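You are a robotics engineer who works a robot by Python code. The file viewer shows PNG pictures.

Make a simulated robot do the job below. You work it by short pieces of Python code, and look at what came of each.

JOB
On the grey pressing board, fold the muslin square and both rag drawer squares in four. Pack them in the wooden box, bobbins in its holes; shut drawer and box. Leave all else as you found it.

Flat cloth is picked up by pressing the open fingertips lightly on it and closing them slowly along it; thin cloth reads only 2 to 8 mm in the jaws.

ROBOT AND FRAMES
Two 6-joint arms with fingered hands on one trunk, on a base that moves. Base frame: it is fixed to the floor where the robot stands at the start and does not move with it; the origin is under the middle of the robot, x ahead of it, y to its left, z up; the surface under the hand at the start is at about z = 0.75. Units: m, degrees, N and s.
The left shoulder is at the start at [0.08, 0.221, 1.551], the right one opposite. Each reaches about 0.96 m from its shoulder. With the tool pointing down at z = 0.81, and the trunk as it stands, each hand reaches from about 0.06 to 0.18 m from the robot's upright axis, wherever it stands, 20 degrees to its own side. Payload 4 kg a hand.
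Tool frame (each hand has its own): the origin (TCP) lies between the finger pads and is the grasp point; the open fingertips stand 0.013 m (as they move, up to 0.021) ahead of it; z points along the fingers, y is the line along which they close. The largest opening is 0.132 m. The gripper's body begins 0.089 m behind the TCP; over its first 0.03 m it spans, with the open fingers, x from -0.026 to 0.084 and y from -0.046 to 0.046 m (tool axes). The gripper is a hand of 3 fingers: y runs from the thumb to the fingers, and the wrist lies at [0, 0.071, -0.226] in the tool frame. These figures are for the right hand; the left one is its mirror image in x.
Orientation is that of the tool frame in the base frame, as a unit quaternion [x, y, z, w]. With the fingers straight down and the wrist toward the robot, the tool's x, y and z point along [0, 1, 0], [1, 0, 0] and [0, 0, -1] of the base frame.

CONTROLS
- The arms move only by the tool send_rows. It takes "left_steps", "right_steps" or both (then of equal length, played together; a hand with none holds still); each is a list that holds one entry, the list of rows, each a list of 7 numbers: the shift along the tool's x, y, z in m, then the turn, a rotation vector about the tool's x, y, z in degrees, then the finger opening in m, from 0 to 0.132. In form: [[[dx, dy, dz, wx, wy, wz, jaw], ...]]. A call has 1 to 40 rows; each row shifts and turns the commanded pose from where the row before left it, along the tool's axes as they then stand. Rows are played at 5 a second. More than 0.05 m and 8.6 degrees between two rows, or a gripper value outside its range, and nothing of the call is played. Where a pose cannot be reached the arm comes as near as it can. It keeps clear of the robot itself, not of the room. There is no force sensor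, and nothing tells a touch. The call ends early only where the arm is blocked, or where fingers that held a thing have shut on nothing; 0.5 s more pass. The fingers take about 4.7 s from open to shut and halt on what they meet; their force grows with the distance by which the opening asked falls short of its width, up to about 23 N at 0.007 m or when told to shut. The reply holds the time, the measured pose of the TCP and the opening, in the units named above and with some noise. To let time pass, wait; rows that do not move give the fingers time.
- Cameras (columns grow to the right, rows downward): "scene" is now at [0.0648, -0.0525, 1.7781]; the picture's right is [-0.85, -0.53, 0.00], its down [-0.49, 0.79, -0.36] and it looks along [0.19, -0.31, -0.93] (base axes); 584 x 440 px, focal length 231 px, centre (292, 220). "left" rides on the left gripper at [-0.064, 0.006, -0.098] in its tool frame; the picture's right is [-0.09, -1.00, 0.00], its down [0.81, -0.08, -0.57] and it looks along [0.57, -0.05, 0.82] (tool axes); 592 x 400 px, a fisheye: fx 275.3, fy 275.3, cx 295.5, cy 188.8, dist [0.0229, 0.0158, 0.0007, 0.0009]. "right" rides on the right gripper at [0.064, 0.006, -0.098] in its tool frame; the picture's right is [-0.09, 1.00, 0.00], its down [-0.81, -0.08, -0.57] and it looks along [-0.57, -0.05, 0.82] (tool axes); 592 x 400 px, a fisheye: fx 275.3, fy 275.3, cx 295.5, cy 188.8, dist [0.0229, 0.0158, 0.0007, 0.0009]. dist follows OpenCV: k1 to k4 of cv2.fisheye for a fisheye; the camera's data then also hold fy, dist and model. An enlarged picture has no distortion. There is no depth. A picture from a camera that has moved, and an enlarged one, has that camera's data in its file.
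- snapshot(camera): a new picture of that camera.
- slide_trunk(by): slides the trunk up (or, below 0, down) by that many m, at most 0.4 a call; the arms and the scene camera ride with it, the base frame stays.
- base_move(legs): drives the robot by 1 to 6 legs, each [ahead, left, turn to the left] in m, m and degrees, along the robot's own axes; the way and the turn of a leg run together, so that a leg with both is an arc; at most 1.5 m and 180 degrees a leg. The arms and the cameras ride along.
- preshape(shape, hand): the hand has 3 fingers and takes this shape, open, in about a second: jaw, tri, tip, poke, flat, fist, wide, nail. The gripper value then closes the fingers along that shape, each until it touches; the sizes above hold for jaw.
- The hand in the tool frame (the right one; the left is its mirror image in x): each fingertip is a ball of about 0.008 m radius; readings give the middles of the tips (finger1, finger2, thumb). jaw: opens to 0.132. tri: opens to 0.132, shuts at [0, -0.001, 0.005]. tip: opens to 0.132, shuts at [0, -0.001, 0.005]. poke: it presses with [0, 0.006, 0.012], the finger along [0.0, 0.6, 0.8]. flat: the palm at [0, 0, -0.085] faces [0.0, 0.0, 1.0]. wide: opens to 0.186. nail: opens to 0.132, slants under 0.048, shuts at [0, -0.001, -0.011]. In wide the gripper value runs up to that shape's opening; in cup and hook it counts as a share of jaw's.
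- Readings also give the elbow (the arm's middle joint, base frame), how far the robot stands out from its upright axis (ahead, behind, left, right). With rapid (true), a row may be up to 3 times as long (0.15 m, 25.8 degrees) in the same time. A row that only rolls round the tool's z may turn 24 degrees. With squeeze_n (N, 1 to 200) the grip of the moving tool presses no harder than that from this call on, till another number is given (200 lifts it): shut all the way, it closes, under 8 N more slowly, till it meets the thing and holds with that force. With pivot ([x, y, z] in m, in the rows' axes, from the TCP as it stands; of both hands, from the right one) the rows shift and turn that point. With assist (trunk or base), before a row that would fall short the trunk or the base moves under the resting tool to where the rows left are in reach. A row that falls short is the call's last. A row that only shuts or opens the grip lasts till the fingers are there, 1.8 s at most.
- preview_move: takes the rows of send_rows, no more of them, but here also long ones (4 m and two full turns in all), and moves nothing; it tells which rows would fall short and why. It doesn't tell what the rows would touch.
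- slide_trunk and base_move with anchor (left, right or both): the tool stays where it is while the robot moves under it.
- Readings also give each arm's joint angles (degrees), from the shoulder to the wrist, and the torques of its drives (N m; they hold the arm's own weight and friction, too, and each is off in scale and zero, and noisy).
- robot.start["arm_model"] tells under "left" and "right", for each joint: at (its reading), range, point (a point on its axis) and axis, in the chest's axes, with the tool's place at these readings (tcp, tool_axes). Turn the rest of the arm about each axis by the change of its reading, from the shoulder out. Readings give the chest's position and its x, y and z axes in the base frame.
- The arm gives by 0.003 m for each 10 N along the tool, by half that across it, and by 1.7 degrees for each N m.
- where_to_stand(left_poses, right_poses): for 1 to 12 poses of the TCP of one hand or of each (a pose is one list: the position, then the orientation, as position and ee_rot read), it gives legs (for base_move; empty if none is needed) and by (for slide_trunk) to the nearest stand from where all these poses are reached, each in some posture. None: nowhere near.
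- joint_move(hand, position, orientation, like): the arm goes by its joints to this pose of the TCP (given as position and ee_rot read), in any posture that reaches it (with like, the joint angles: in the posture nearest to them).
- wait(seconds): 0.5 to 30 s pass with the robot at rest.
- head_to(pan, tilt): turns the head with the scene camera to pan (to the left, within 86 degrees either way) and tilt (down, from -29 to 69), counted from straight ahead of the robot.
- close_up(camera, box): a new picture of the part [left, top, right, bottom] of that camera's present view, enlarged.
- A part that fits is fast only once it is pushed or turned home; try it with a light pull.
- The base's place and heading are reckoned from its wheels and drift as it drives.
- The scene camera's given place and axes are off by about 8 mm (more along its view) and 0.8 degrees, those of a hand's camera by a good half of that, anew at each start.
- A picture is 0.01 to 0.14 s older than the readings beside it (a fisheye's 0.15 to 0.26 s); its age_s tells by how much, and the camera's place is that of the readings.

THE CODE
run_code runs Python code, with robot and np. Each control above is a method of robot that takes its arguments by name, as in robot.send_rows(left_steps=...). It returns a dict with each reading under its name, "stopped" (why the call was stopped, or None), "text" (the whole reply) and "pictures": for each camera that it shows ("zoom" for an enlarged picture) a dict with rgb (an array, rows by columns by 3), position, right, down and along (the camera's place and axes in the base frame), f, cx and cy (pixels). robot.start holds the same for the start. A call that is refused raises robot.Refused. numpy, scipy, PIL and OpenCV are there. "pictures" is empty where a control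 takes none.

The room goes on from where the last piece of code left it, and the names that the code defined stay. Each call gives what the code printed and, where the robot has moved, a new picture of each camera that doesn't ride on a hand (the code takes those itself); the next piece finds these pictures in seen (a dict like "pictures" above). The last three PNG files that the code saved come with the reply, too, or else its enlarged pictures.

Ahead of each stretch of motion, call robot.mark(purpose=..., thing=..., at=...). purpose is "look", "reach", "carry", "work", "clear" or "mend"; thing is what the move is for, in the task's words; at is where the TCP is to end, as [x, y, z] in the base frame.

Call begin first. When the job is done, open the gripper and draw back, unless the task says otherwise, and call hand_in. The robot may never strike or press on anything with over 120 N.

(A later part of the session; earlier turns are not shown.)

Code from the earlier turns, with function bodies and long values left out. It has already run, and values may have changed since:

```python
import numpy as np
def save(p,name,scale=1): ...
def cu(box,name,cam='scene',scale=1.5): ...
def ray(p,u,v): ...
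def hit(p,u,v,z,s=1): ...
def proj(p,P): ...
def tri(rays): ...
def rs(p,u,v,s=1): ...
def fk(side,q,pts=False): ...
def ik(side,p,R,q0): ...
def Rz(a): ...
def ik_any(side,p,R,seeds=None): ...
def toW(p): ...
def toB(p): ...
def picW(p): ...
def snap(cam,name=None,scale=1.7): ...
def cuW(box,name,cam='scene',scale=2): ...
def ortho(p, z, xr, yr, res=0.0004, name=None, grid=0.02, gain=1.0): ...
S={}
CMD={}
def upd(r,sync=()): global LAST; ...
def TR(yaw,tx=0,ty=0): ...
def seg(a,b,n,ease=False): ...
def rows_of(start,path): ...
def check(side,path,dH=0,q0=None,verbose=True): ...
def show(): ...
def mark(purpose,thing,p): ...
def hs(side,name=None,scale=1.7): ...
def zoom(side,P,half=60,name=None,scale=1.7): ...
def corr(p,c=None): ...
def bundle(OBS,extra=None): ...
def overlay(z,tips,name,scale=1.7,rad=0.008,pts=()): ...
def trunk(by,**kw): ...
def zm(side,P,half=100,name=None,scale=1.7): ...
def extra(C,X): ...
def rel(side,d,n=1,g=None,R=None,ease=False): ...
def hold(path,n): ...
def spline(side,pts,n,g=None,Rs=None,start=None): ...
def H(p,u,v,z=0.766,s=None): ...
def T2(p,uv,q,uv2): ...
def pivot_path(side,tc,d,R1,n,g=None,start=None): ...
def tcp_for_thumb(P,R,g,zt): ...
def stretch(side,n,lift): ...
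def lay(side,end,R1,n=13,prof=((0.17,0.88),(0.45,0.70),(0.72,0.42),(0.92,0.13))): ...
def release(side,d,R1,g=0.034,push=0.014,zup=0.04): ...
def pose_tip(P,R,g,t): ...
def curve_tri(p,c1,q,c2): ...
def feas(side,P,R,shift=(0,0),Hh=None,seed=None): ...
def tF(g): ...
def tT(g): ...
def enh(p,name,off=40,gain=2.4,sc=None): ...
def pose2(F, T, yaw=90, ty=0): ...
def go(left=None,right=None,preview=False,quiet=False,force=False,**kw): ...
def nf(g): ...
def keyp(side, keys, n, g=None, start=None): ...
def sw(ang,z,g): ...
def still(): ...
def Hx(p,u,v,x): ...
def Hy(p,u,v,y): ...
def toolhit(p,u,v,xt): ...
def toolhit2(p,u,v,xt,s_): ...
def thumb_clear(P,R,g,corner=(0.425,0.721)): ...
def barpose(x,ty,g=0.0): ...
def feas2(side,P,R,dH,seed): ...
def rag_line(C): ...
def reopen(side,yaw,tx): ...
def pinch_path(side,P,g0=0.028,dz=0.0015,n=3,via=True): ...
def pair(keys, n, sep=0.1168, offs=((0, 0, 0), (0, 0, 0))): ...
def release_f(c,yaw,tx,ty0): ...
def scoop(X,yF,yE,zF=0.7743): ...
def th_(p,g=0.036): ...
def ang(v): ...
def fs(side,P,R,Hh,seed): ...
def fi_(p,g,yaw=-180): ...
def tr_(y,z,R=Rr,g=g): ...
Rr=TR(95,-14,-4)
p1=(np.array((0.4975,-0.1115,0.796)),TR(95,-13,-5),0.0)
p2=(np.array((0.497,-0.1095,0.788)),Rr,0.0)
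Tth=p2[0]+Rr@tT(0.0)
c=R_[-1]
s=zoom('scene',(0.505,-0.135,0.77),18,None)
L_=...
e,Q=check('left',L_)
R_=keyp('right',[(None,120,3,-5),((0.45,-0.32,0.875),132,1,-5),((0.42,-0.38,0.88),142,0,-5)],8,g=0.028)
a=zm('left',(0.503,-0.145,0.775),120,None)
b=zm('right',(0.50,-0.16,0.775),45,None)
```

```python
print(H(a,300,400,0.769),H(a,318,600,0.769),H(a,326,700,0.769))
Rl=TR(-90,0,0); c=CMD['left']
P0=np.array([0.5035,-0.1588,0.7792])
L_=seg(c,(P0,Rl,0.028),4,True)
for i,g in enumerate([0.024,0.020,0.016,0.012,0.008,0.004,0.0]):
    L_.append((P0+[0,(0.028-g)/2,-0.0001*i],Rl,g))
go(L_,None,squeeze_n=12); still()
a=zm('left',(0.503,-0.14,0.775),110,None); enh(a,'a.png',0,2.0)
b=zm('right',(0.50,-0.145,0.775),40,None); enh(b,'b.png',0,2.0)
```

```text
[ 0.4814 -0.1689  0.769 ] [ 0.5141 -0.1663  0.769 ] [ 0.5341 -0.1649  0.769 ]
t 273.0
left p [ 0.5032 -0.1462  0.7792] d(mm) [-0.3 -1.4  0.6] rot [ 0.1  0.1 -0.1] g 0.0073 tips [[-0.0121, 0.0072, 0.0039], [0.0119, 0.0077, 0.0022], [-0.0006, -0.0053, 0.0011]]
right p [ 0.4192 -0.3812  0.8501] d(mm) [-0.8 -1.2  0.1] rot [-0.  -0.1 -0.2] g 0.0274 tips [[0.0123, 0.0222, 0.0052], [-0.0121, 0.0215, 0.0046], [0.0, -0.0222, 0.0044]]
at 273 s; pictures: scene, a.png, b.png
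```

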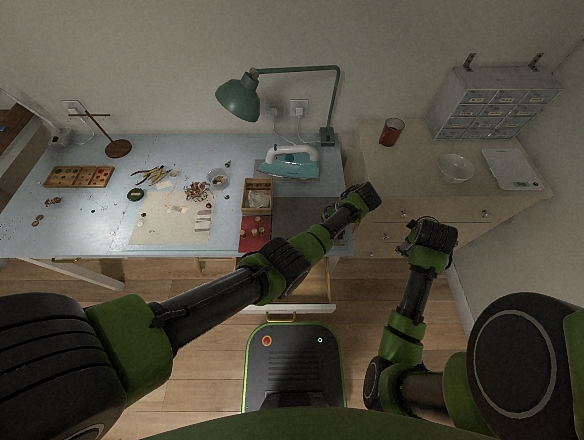

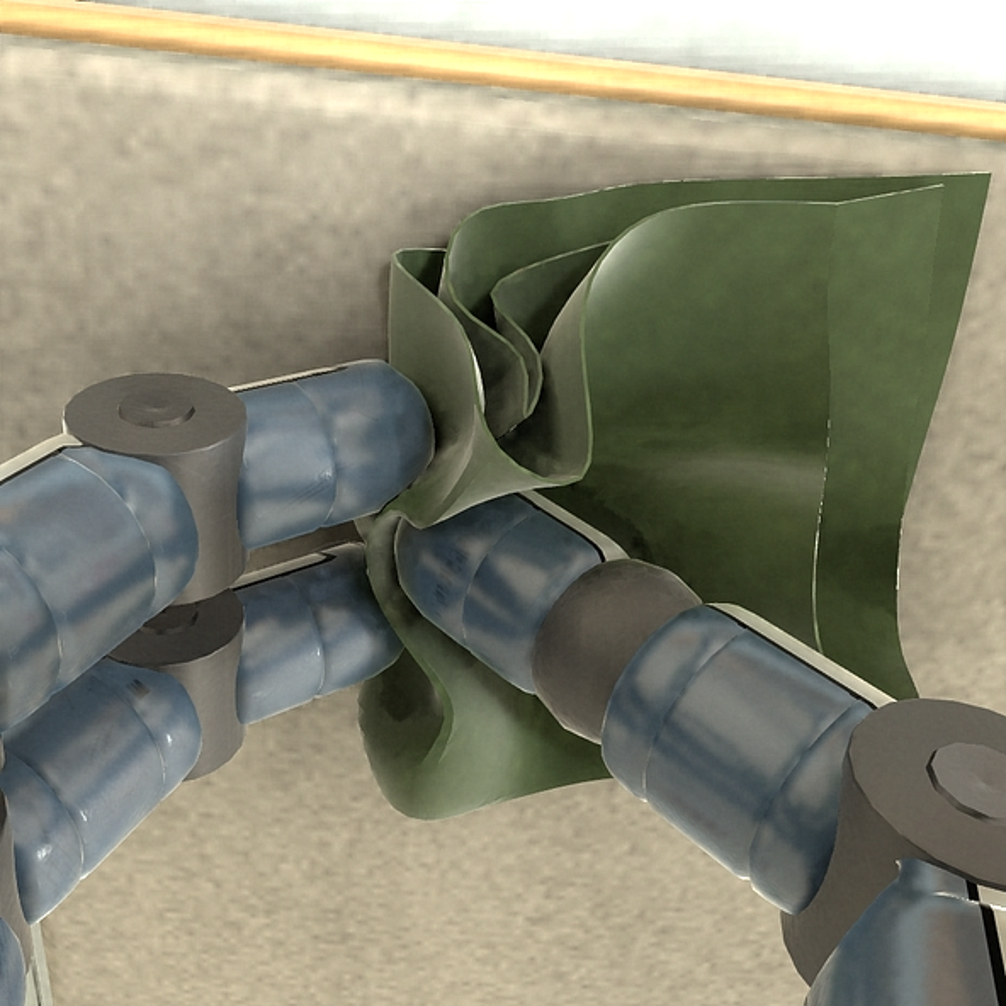

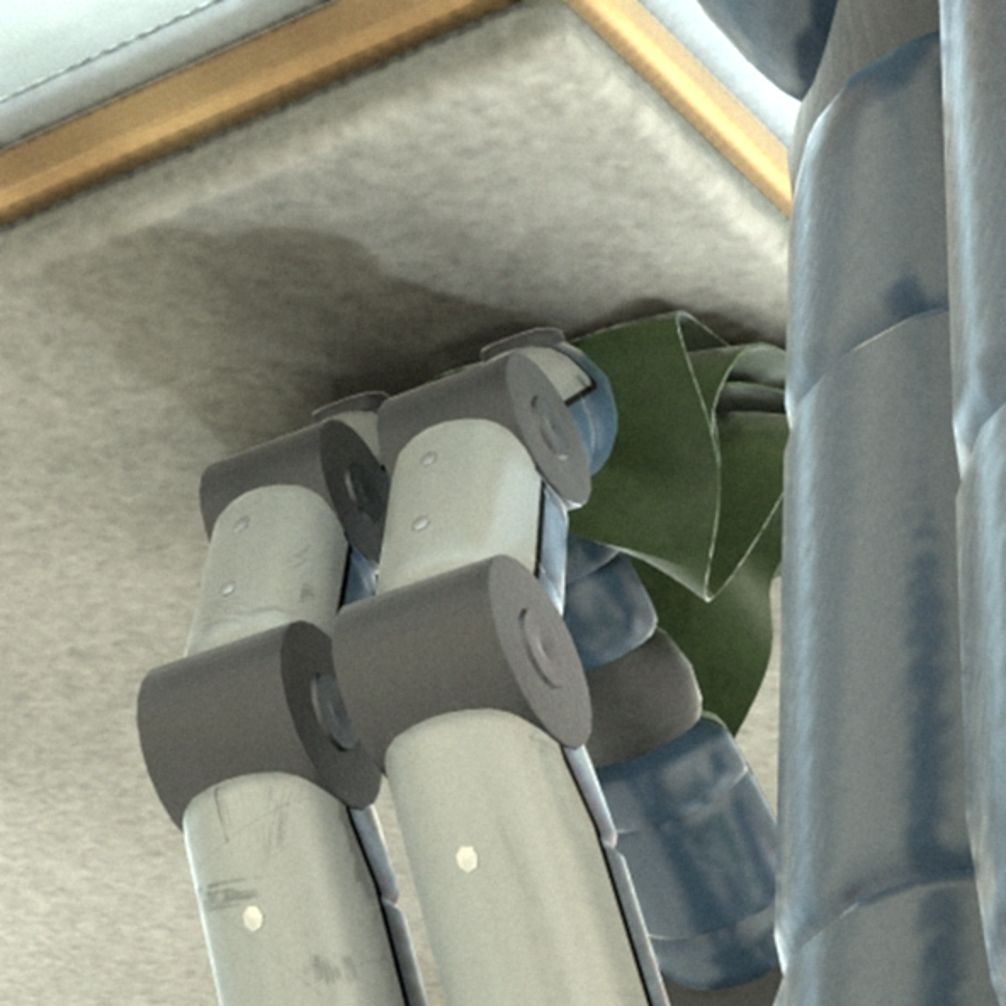

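```python
L_=keyp('left',[(None,-90,0,0),((0.504,-0.142,0.795),-92,0,0),((0.506,-0.135,0.812),-98,0,-2)],5); L_.append(L_[-1])
mark('carry','green rag square',(0.64,0.138,0.80))
go(L_,None); still()
P_=S['left']['p']+[0,0.01,-0.02]
a=zm('left',P_,110,None); enh(a,'a.png',0,2.0)
b=zm('right',P_,45,None); enh(b,'b.png',0,2.0)
```

```text
t 274.5
left p [ 0.5053 -0.1362  0.8126] d(mm) [-0.7 -1.2  0.6] rot [0.  0.1 0.1] g 0.0045 tips [[-0.0121, 0.0072, 0.0039], [0.0118, 0.0071, 0.0037], [0.0, -0.0057, 0.0024]]
right p [ 0.4192 -0.381   0.8502] d(mm) [-0.8 -1.   0.2] rot [-0.  -0.1 -0.2] g 0.0274 tips [[0.0123, 0.0222, 0.0052], [-0.0121, 0.0215, 0.0046], [0.0, -0.0222, 0.0044]]
at 275 s; pictures: scene, a.png, b.png
```

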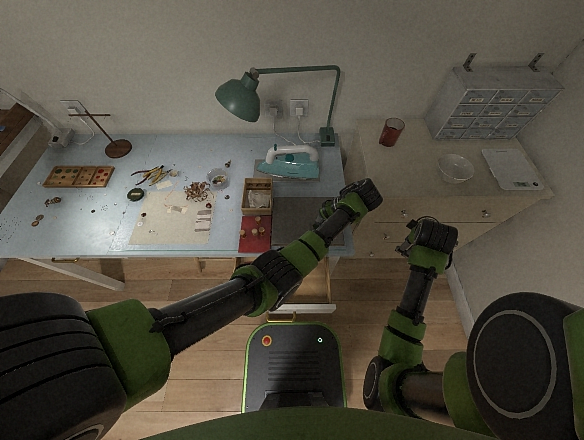

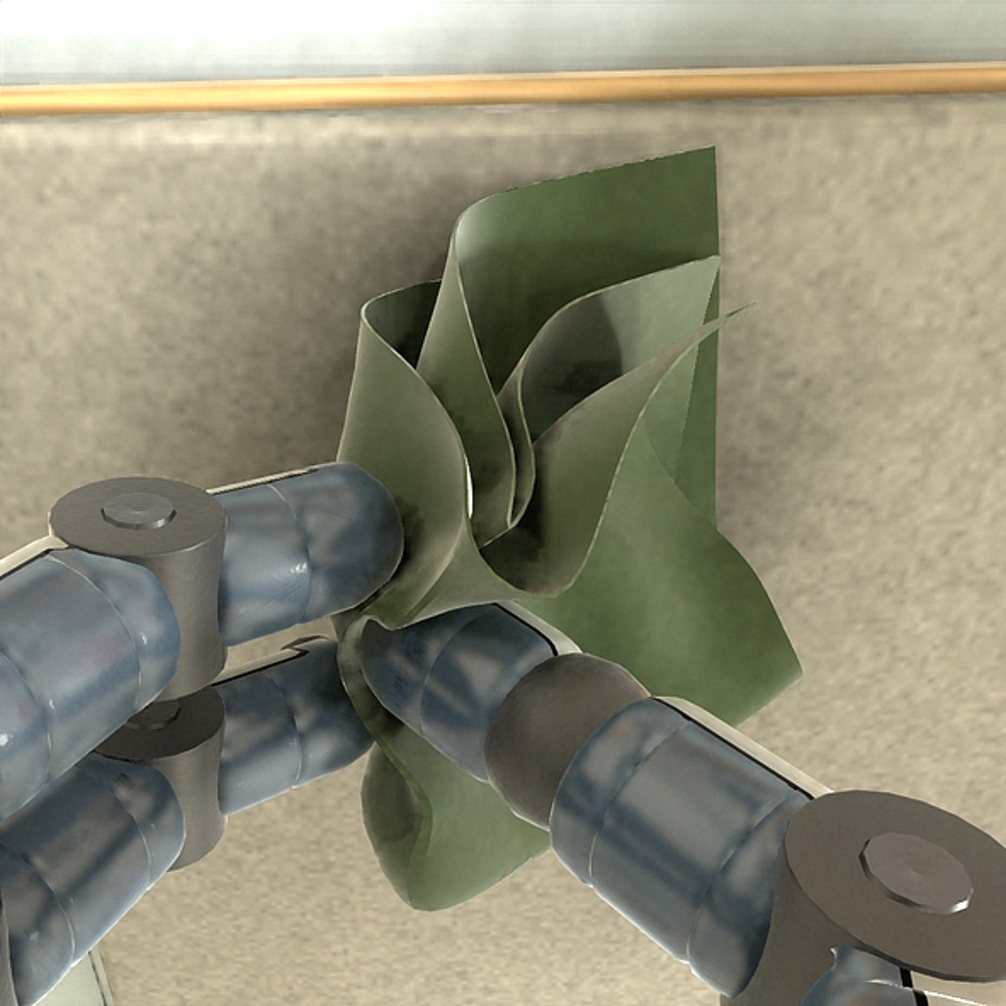

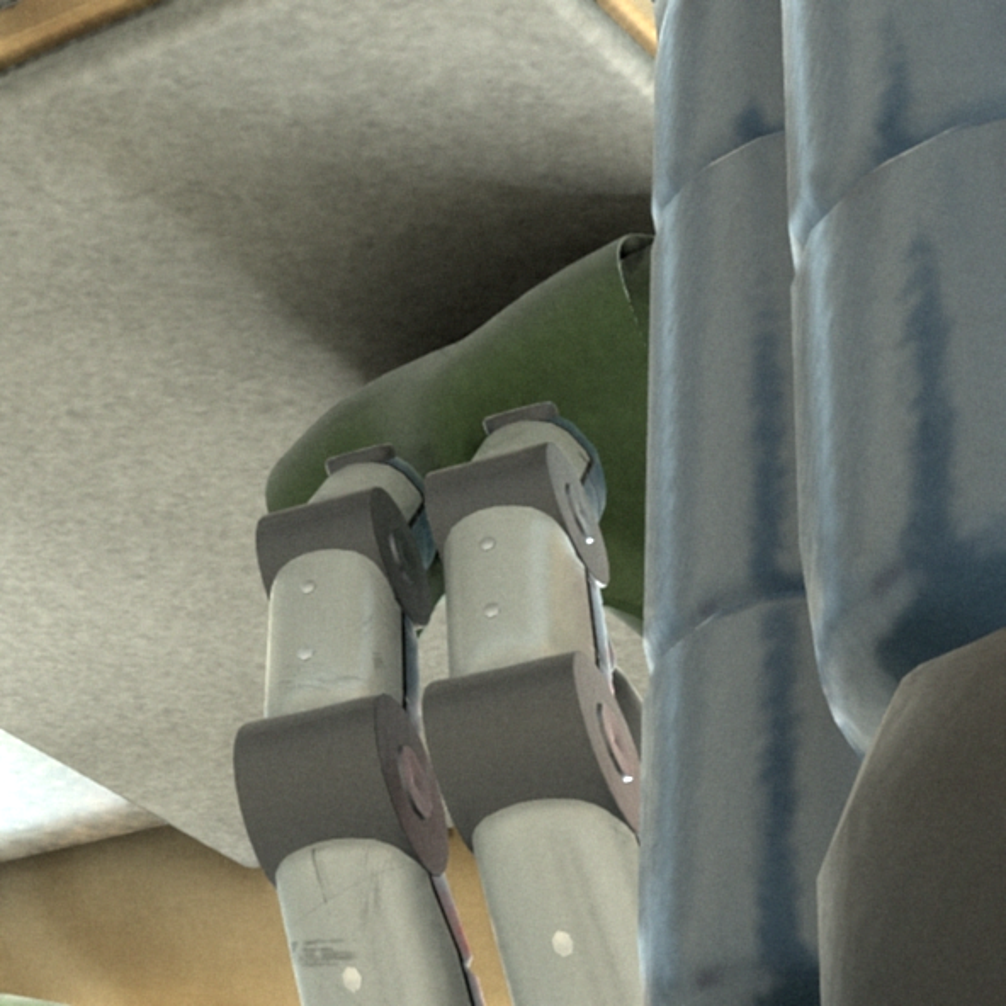

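```python
L_=keyp('left',[(None,-98,0,-2),((0.512,-0.115,0.84),-116,0,-6),((0.535,-0.06,0.878),-138,0,-10),((0.59,0.04,0.897),-160,0,-12),((0.65,0.137,0.893),-179,0,-14)],18); L_.append(L_[-1])
_=check('left',L_)
go(L_,None); still()
P_=S['left']['p']+[0.01,0,-0.055]
a=zm('left',P_,125,None); enh(a,'a.png',0,1.6)
b=zm('right',P_,30,None); enh(b,'b.png',0,1.6)
s=zoom('scene',P_,26,None); enh(s,'s.png',0,1.5)
```

```text
left ik err 0.0000 min [ -47.   12.    0.   66.  -47. -112. -168.] max [-10.  31.   0. 103. -10. -60. -69.] end [ -10.   13.    0.  100.  -10.  -60. -168.]
Traceback (most recent call last):
  File "code170", line 3, in <module>
    go(L_,None); still()
    ~~^^^^^^^^^
  File "code90", line 8, in go
    r=_go(left,right,preview,quiet,**kw)
  File "code14", line 40, in go
    r=robot.send_rows(**a,**kw)
Refused: row 1 steps farther than a row can; nothing moved
at 275 s; pictures: scene
```

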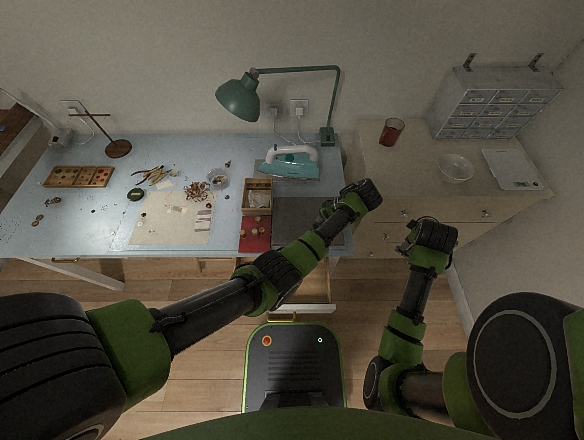

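```python
L_=keyp('left',[(None,-98,0,-2),((0.512,-0.115,0.84),-114,0,-6),((0.535,-0.06,0.878),-138,0,-10),((0.59,0.04,0.897),-160,0,-12),((0.65,0.137,0.893),-179,0,-14)],22); L_.append(L_[-1])
_=check('left',L_)
go(L_,None); still()
P_=S['left']['p']+[0.01,0,-0.055]
a=zm('left',P_,125,None); enh(a,'a.png',0,1.6)
b=zm('right',P_,30,None); enh(b,'b.png',0,1.6)
s=zoom('scene',P_,26,None); enh(s,'s.png',0,1.5)
```

```text
left ik err 0.0000 min [ -47.   12.    0.   65.  -47. -113. -168.] max [-10.  31.   0. 103. -10. -60. -66.] end [ -10.   13.    0.  100.  -10.  -60. -168.]
t 279.5
left p [0.6496 0.1368 0.8932] d(mm) [-0.4 -0.2  0.2] rot [-0.3 -0.3 -0.1] g 0.0045 tips [[-0.0121, 0.0072, 0.0039], [0.0118, 0.0071, 0.0037], [0.0006, -0.0063, 0.0012]]
right p [ 0.4193 -0.3806  0.8504] d(mm) [-0.7 -0.6  0.4] rot [-0.  -0.1 -0.2] g 0.0274 tips [[0.0123, 0.0222, 0.0052], [-0.0121, 0.0215, 0.0046], [0.0, -0.0222, 0.0044]]
at 280 s; pictures: scene, a.png, b.png, s.png
```

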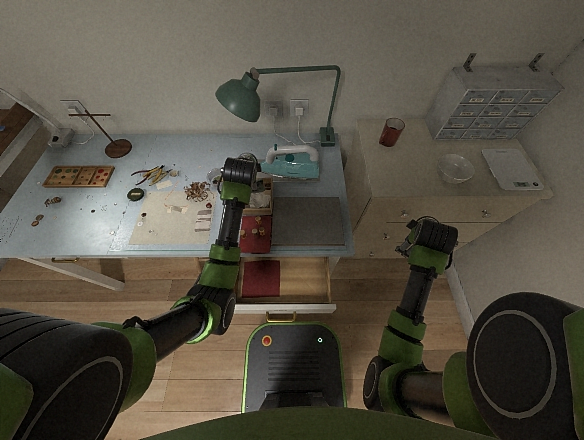

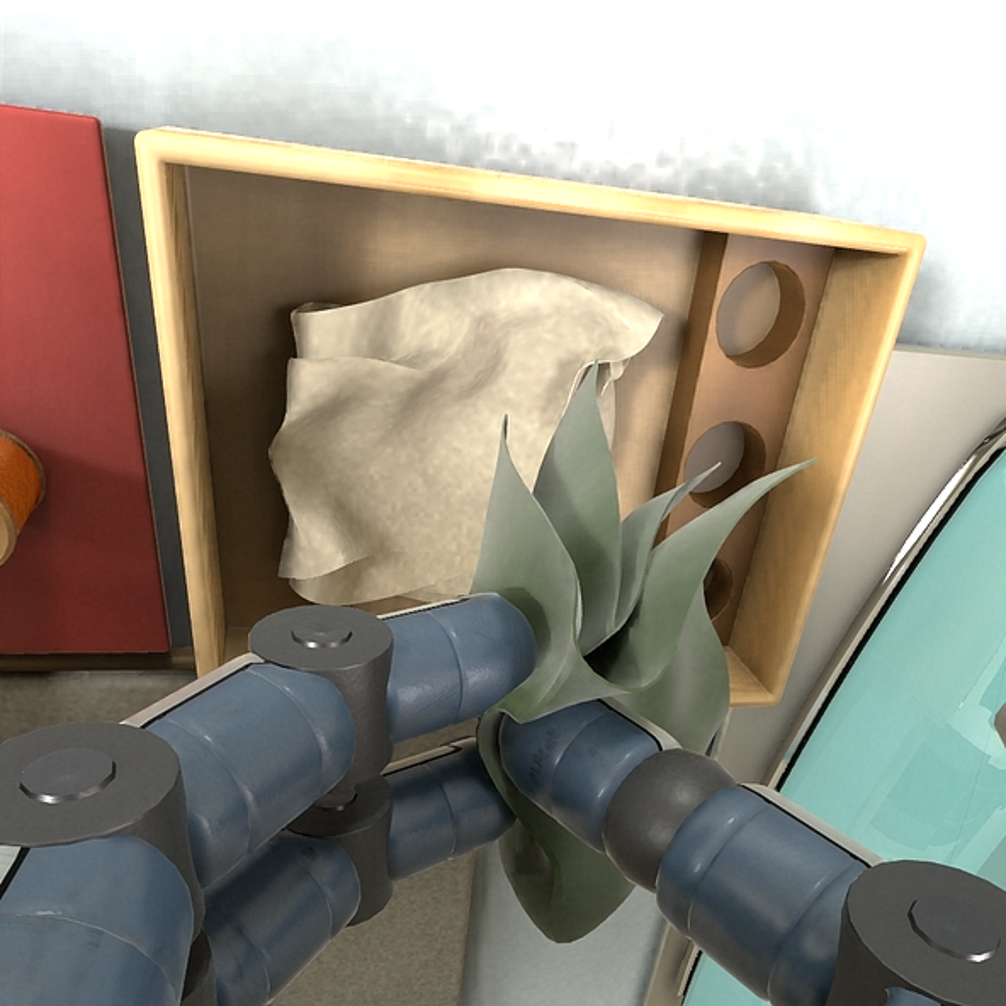

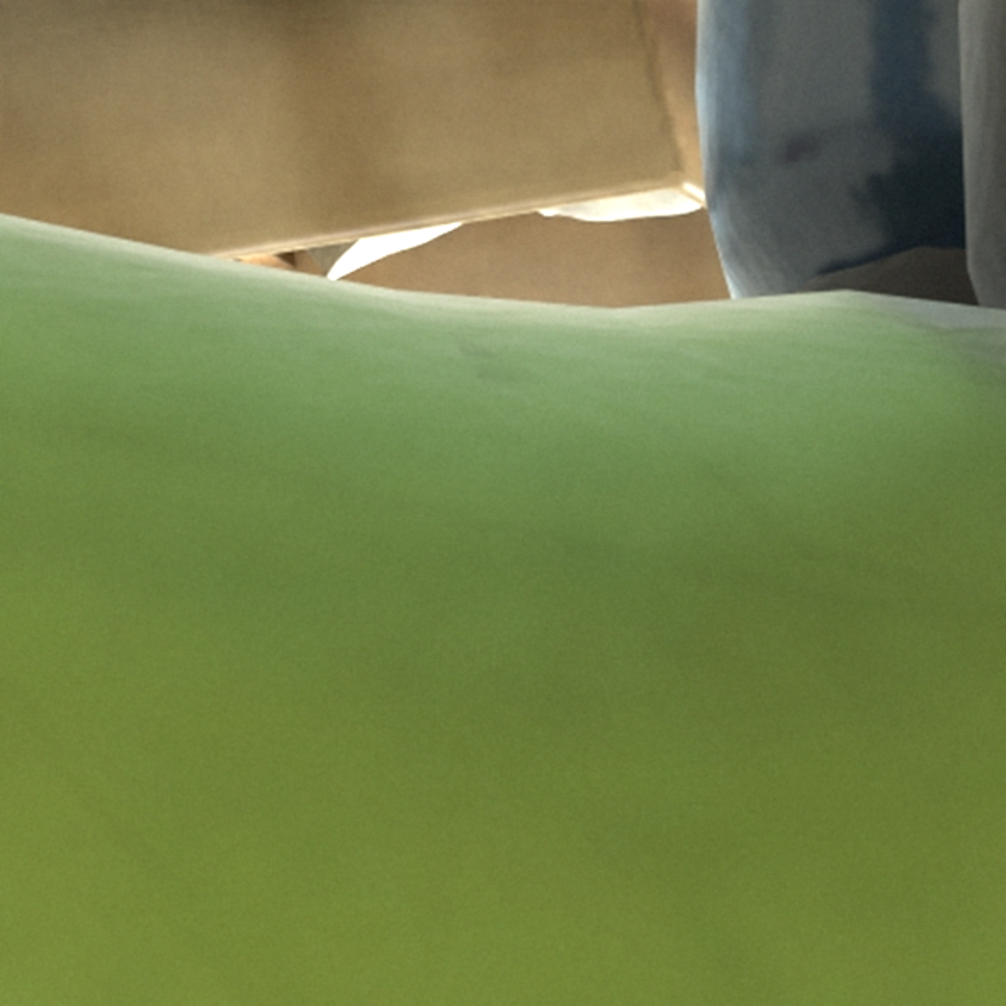

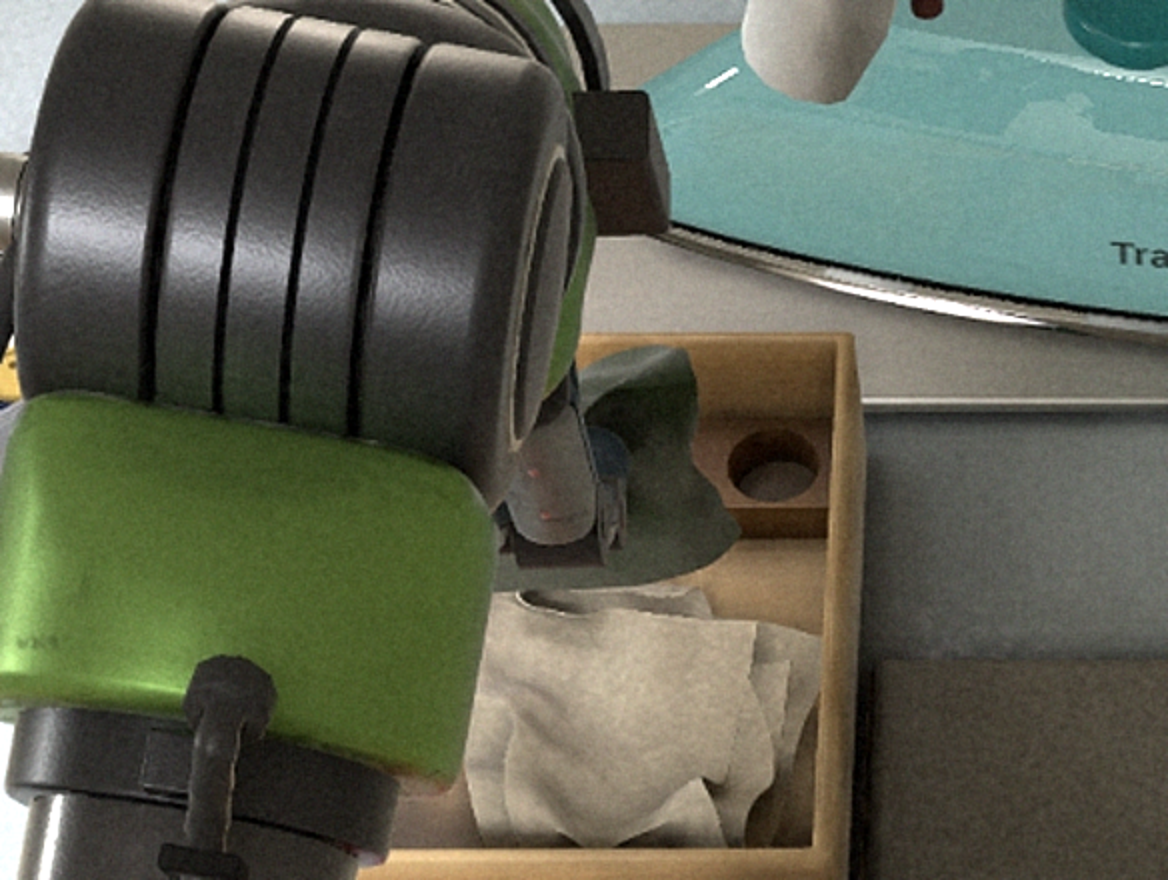

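```python
for n,uv in[('LL',(506,415)),('UL',(596,362)),('UR',(719,464)),('LR',(815,460))]:
    print(n,[H(a,*uv,z).round(3).tolist() for z in(0.805,0.82,0.835,0.85,0.865)])
print('SR',H(s,683,350,0.86),'bottom edge',H(s,560,590,0.81),H(s,700,572,0.82),H(s,738,535,0.85))
```

```text
LL [[0.665, 0.158, 0.805], [0.662, 0.162, 0.82], [0.658, 0.166, 0.835], [0.654, 0.169, 0.85], [0.651, 0.173, 0.865]]
UL [[0.683, 0.169, 0.805], [0.678, 0.172, 0.82], [0.673, 0.175, 0.835], [0.668, 0.178, 0.85], [0.662, 0.181, 0.865]]
UR [[0.715, 0.15, 0.805], [0.707, 0.154, 0.82], [0.7, 0.159, 0.835], [0.692, 0.163, 0.85], [0.684, 0.168, 0.865]]
LR [[0.739, 0.151, 0.805], [0.729, 0.156, 0.82], [0.719, 0.16, 0.835], [0.71, 0.164, 0.85], [0.7, 0.169, 0.865]]
SR [0.6952 0.1111 0.86  ] bottom edge [0.6645 0.1442 0.81  ] [0.662 0.11  0.82 ] [0.6503 0.0976 0.85  ]
at 280 s; pictures: none, as the robot has not moved
```

```python
L_=keyp('left',[(None,-179,0,-14),((0.672,0.139,0.862),-179,0,-20),((0.682,0.140,0.836),-179,0,-24),((0.665,0.140,0.820),-179,0,-20),((0.648,0.140,0.804),-179,0,-12),((0.644,0.140,0.789),-179,0,-3)],14); L_.append(L_[-1])
_=check('left',L_)
go(L_,None); still()
P_=np.array([0.665,0.138,0.77])
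a=zm('left',P_,140,None); enh(a,'a.png',0,1.6)
```

```text
left ik err 0.0000 min [ -10.   10.    0.   82.  -16.  -57. -167.] max [  -9.   16.    0.   99.   -9.  -38. -162.] end [  -9.   16.    0.   82.   -9.  -56. -167.]
t 282.9
left p [0.6441 0.1398 0.7894] d(mm) [ 0.1 -0.2  0.4] rot [-0.  -0.3 -0.1] g 0.0045 tips [[-0.0121, 0.0072, 0.0039], [0.0118, 0.0071, 0.0037], [0.0006, -0.0063, 0.0012]]
right p [ 0.4193 -0.3806  0.8503] d(mm) [-0.7 -0.6  0.3] rot [-0.  -0.1 -0.2] g 0.0274 tips [[0.0123, 0.0222, 0.0052], [-0.0121, 0.0215, 0.0046], [0.0, -0.0222, 0.0044]]
at 283 s; pictures: scene, a.png
```

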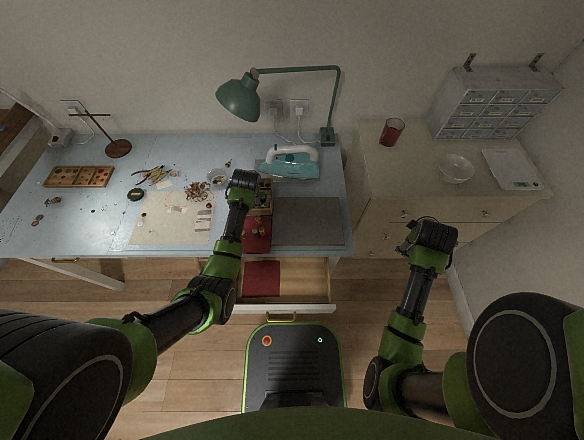

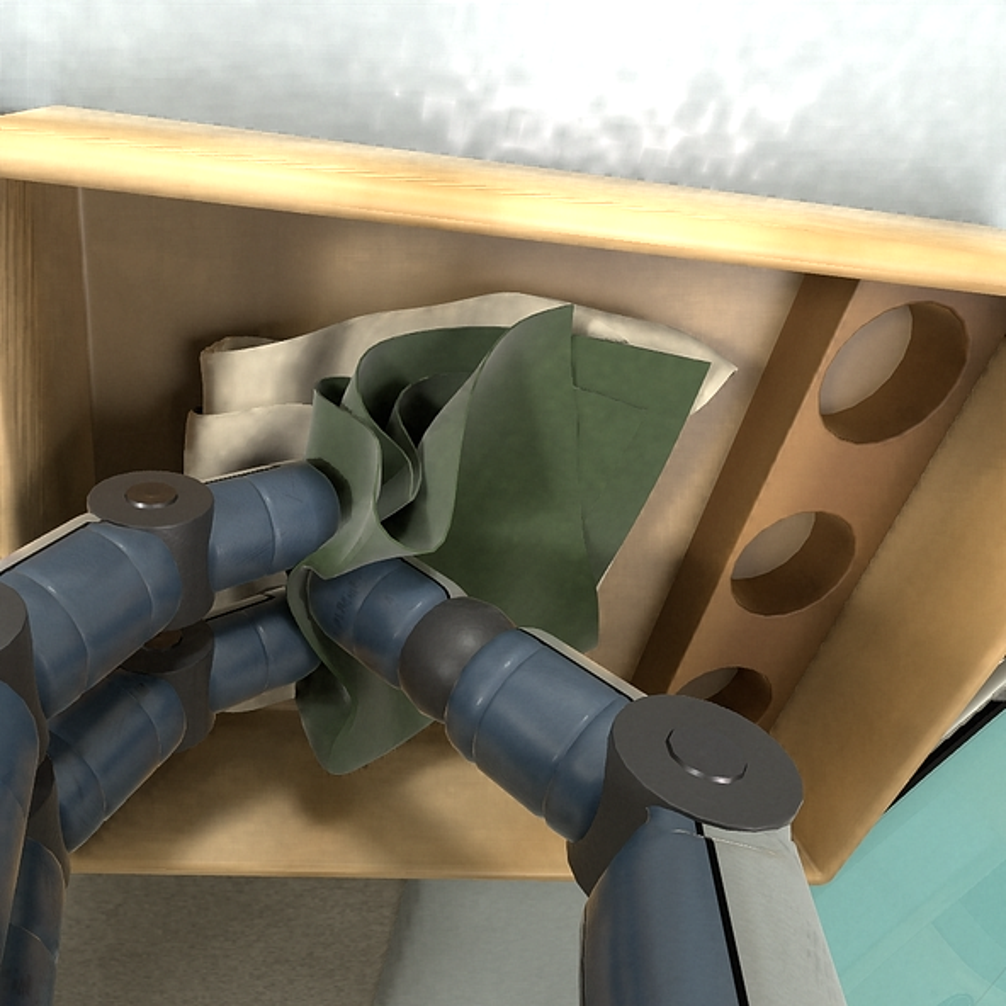

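```python
for n,uv in[('c1',(712,363)),('c2',(573,335)),('c3',(577,388)),('c4',(572,304)),('foldb',(316,385)),('inner',(357,372)),('endR',(598,590))]:
    print(n,[H(a,*uv,z).round(3).tolist() for z in(0.762,0.768,0.774,0.78)])
a2=zm('left',(0.675,0.155,0.77),70,None); enh(a2,'a.png',10,2.4)
```

```text
c1 [[0.707, 0.173, 0.762], [0.703, 0.175, 0.768], [0.7, 0.176, 0.774], [0.696, 0.178, 0.78]]
c2 [[0.682, 0.175, 0.762], [0.68, 0.177, 0.768], [0.677, 0.178, 0.774], [0.675, 0.18, 0.78]]
c3 [[0.685, 0.167, 0.762], [0.683, 0.169, 0.768], [0.68, 0.171, 0.774], [0.678, 0.172, 0.78]]
c4 [[0.68, 0.18, 0.762], [0.678, 0.181, 0.768], [0.676, 0.183, 0.774], [0.674, 0.184, 0.78]]
foldb [[0.641, 0.163, 0.762], [0.641, 0.165, 0.768], [0.64, 0.168, 0.774], [0.64, 0.17, 0.78]]
inner [[0.648, 0.166, 0.762], [0.647, 0.168, 0.768], [0.646, 0.17, 0.774], [0.646, 0.172, 0.78]]
endR [[0.701, 0.127, 0.762], [0.698, 0.131, 0.768], [0.695, 0.134, 0.774], [0.692, 0.138, 0.78]]
at 283 s; pictures: a.png
```

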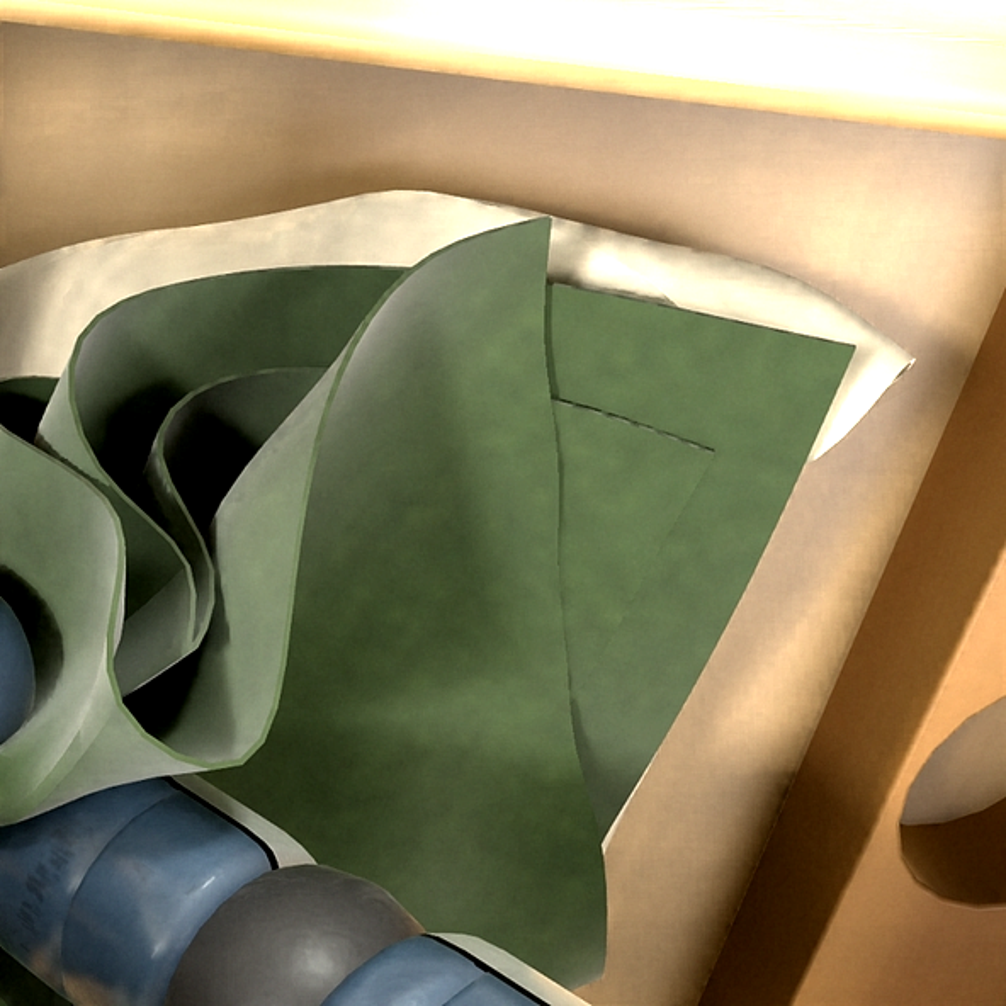

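```python
k=[((0.645,0.140,0.789),0,0.012),((0.645,0.140,0.792),3,0.017),((0.644,0.140,0.798),5,0.023),((0.643,0.140,0.806),5,0.029),((0.644,0.140,0.817),3,0.035),((0.647,0.140,0.827),0,0.038),((0.648,0.140,0.830),0,0.038)]
L_=[(np.array(p),TR(-179,0,ty),g) for p,ty,g in k]; L_.append(L_[-1])
mark('clear','green rag square',L_[-1][0])
go(L_,None,squeeze_n=200); still()
a=zm('left',P_,130,None); enh(a,'a.png',0,1.6)
s=zoom('scene',(0.66,0.135,0.77),20,None); enh(s,'s.png',0,1.6)
```

```text
t 284.7
left p [0.6477 0.1392 0.8293] d(mm) [-0.3 -0.8 -0.7] rot [0. 0. 0.] g 0.0384 tips [[-0.0116, 0.0271, 0.0052], [0.0123, 0.0272, 0.0048], [0.0, -0.0284, 0.0044]]
right p [ 0.4193 -0.3806  0.8503] d(mm) [-0.7 -0.6  0.3] rot [-0.  -0.1 -0.2] g 0.0274 tips [[0.0123, 0.0222, 0.0052], [-0.0121, 0.0215, 0.0046], [0.0, -0.0222, 0.0044]]
at 285 s; pictures: scene, a.png, s.png
```

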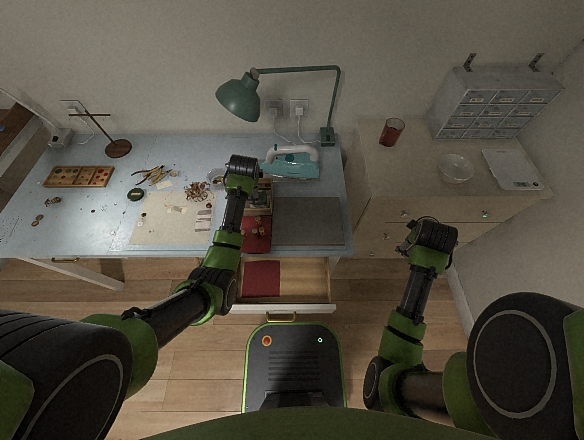

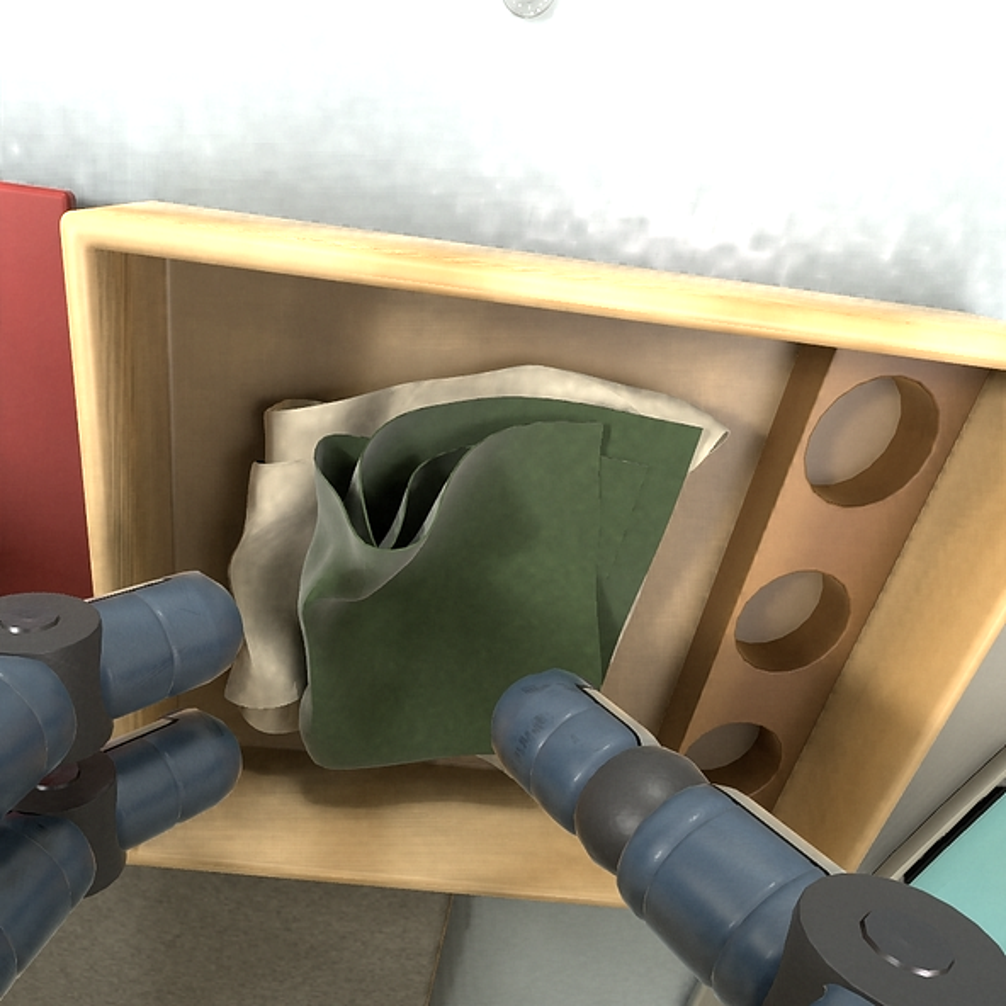

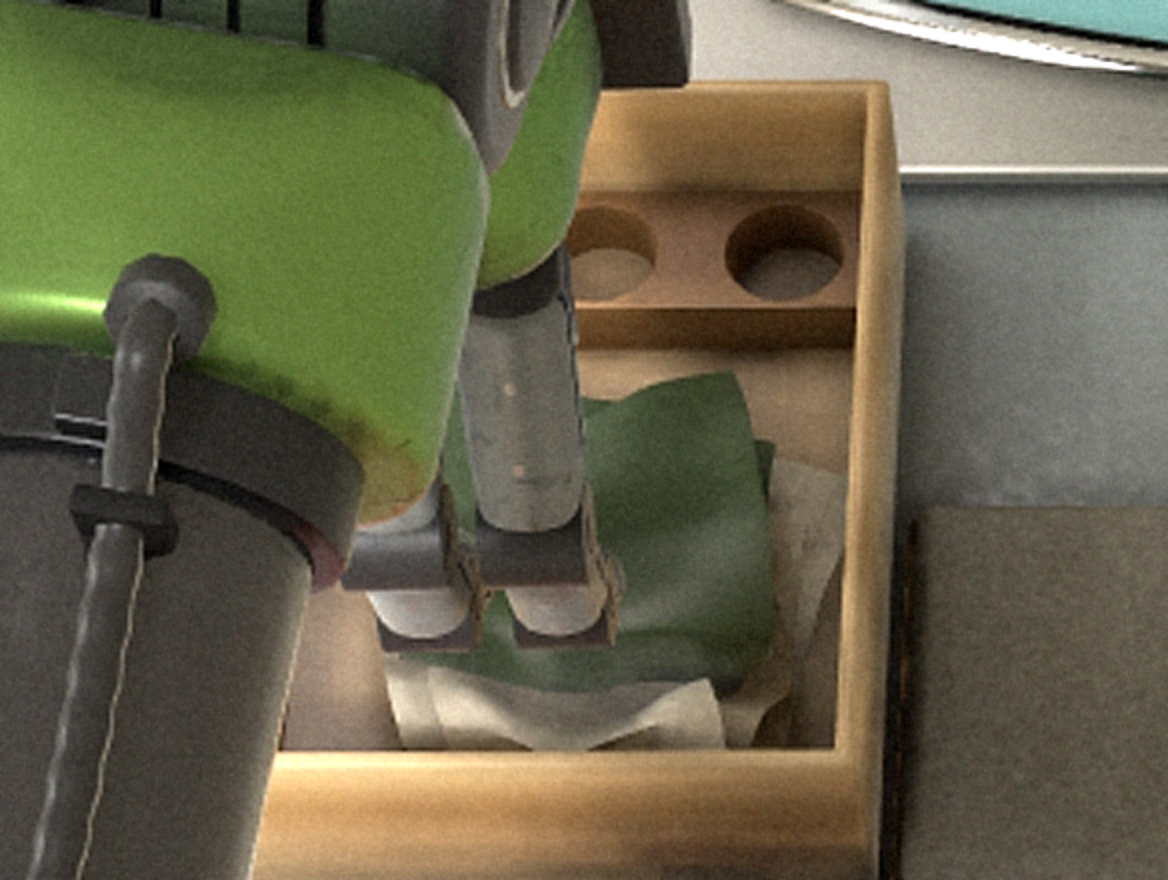

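```python
print(corr(a)['position'])
for n,uv in[('outer apex',(395,548)),('inner apex',(388,545)),('ridge2',(305,600)),('fold base',(320,440)),('LR',(602,422)),('UL',(701,428)),('UR',(646,463)),('far end',(325,765))]:
    print(n,[H(a,*uv,z).round(3).tolist() for z in(0.765,0.775,0.785,0.795)])
print('SR',H(s,732,373,0.775),'fold right',H(s,770,660,0.775),H(s,520,688,0.77))
```

```text
[0.6425 0.206  0.9284]
outer apex [[0.652, 0.143, 0.765], [0.651, 0.147, 0.775], [0.651, 0.151, 0.785], [0.65, 0.155, 0.795]]
inner apex [[0.65, 0.143, 0.765], [0.65, 0.147, 0.775], [0.649, 0.151, 0.785], [0.649, 0.155, 0.795]]
ridge2 [[0.634, 0.129, 0.765], [0.635, 0.134, 0.775], [0.635, 0.139, 0.785], [0.636, 0.143, 0.795]]
fold base [[0.635, 0.163, 0.765], [0.636, 0.165, 0.775], [0.636, 0.168, 0.785], [0.636, 0.171, 0.795]]
LR [[0.688, 0.172, 0.765], [0.685, 0.174, 0.775], [0.682, 0.176, 0.785], [0.679, 0.178, 0.795]]
UL [[0.707, 0.173, 0.765], [0.703, 0.175, 0.775], [0.699, 0.177, 0.785], [0.695, 0.179, 0.795]]
UR [[0.698, 0.165, 0.765], [0.695, 0.168, 0.775], [0.691, 0.17, 0.785], [0.688, 0.173, 0.795]]
far end [[0.641, 0.086, 0.765], [0.641, 0.094, 0.775], [0.641, 0.101, 0.785], [0.642, 0.108, 0.795]]
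SR [0.6991 0.1088 0.775 ] fold right [0.6339 0.0988 0.775 ] [0.6315 0.1454 0.77  ]
at 285 s; pictures: none, as the robot has not moved
```

```python
def fb(x,z,g=0.014,ty=0,y=0.148): return pose_tip((x,y,z),TR(-179,0,ty),g,tF(g))
p0=fb(0.667,0.812)
L_=seg(CMD['left'],p0,5)+[fb(0.667,0.801,ty=-2),fb(0.664,0.791,ty=-3),fb(0.656,0.787,ty=-3),fb(0.648,0.782,ty=-3),fb(0.6425,0.776,ty=-2),fb(0.640,0.771,0.017,0),fb(0.640,0.768,0.017,1),fb(0.640,0.768,0.017,1),fb(0.641,0.779,0.02,1),fb(0.642,0.797,0.023,0)]
L_+=seg(L_[-1],(np.array([0.652,0.142,0.832]),TR(-179),0.034),3); L_.append(L_[-1])
_=check('left',L_)
mark('work','green rag square',fb(0.640,0.768)[0])
go(L_,None); still()
a=zm('left',P_,130,None); enh(a,'a.png',0,1.6)
s=zoom('scene',(0.66,0.135,0.77),20,None); enh(s,'s.png',0,1.6)
```

```text
left ik err 0.0000 min [  -9.   19.    0.   73.   -8.  -65. -170.] max [  -8.   24.    0.   84.   -6.  -54. -169.] end [  -9.   20.    0.   84.   -7.  -65. -169.]
t 288.9
left p [0.6515 0.141  0.8316] d(mm) [-0.5 -1.  -0.4] rot [-0.2 -0.1 -0.1] g 0.035 tips [[-0.0112, 0.025, 0.0055], [0.0123, 0.0256, 0.0045], [0.0005, -0.0269, 0.0039]]
right p [ 0.4193 -0.3806  0.8503] d(mm) [-0.7 -0.6  0.3] rot [-0.  -0.1 -0.2] g 0.0274 tips [[0.0123, 0.0222, 0.0052], [-0.0121, 0.0215, 0.0046], [0.0, -0.0222, 0.0044]]
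at 289 s; pictures: scene, a.png, s.png
```

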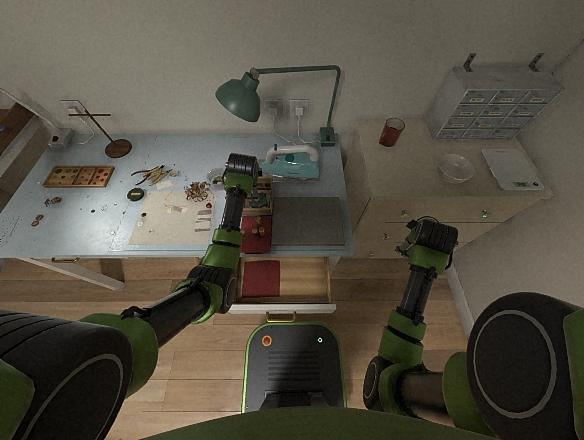

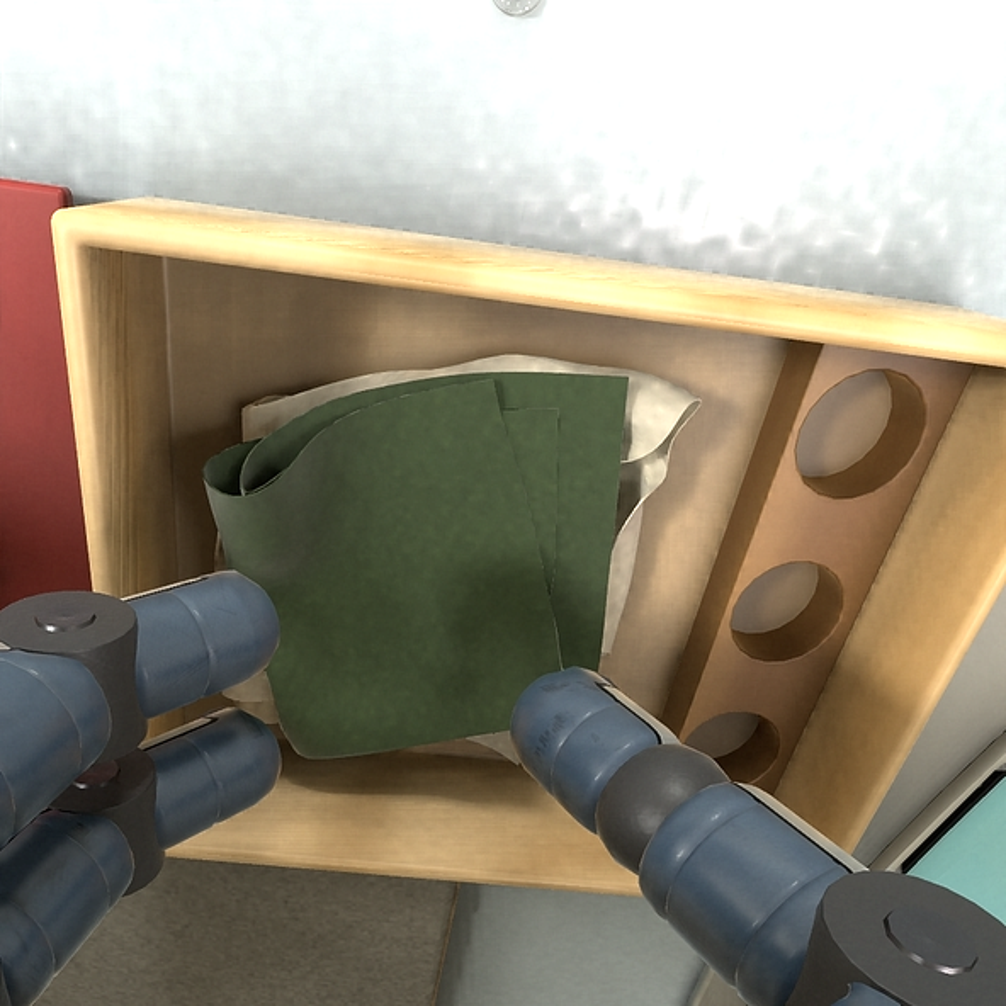

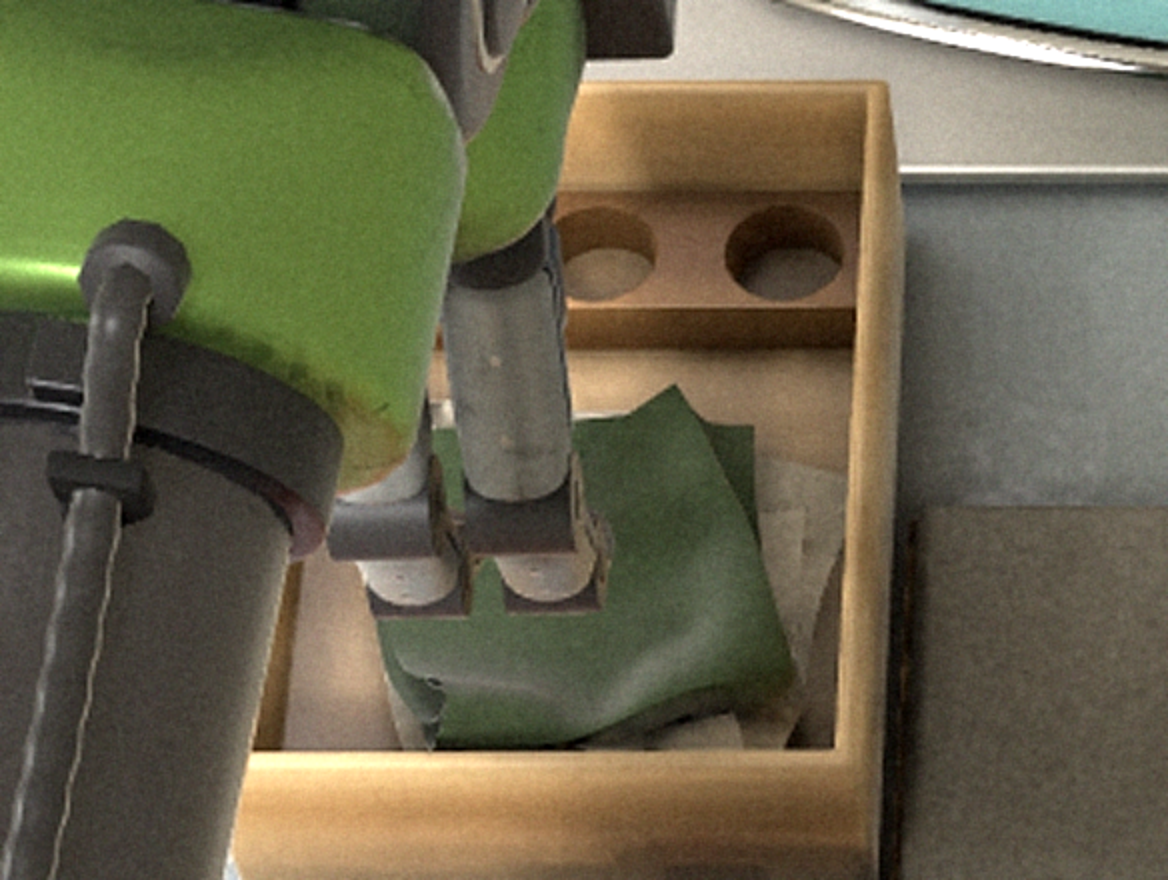

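```python
import inspect
still()
r=robot.snapshot(camera='scene')
ps=r['pictures']['scene']
from PIL import Image
Image.fromarray(ps['rgb']).resize((1168,880),Image.LANCZOS).save('sc.png')
a=zm('left',np.array([0.66,0.138,0.765]),120,None)
enh(a,'a.png',10,1.3)
print(type(a), a.keys() if isinstance(a,dict) else None)
r=robot.snapshot(camera='left')
Image.fromarray(r['pictures']['left']['rgb']).resize((1184,800),Image.LANCZOS).save('l.png')
```

```text
<class 'dict'> dict_keys(['position', 'right', 'down', 'along', 'f', 'cx', 'cy', 'age_s', 'rgb', 'tcp', 'R', 'cam', 'tips'])
at 289 s; pictures: sc.png, a.png, l.png
```

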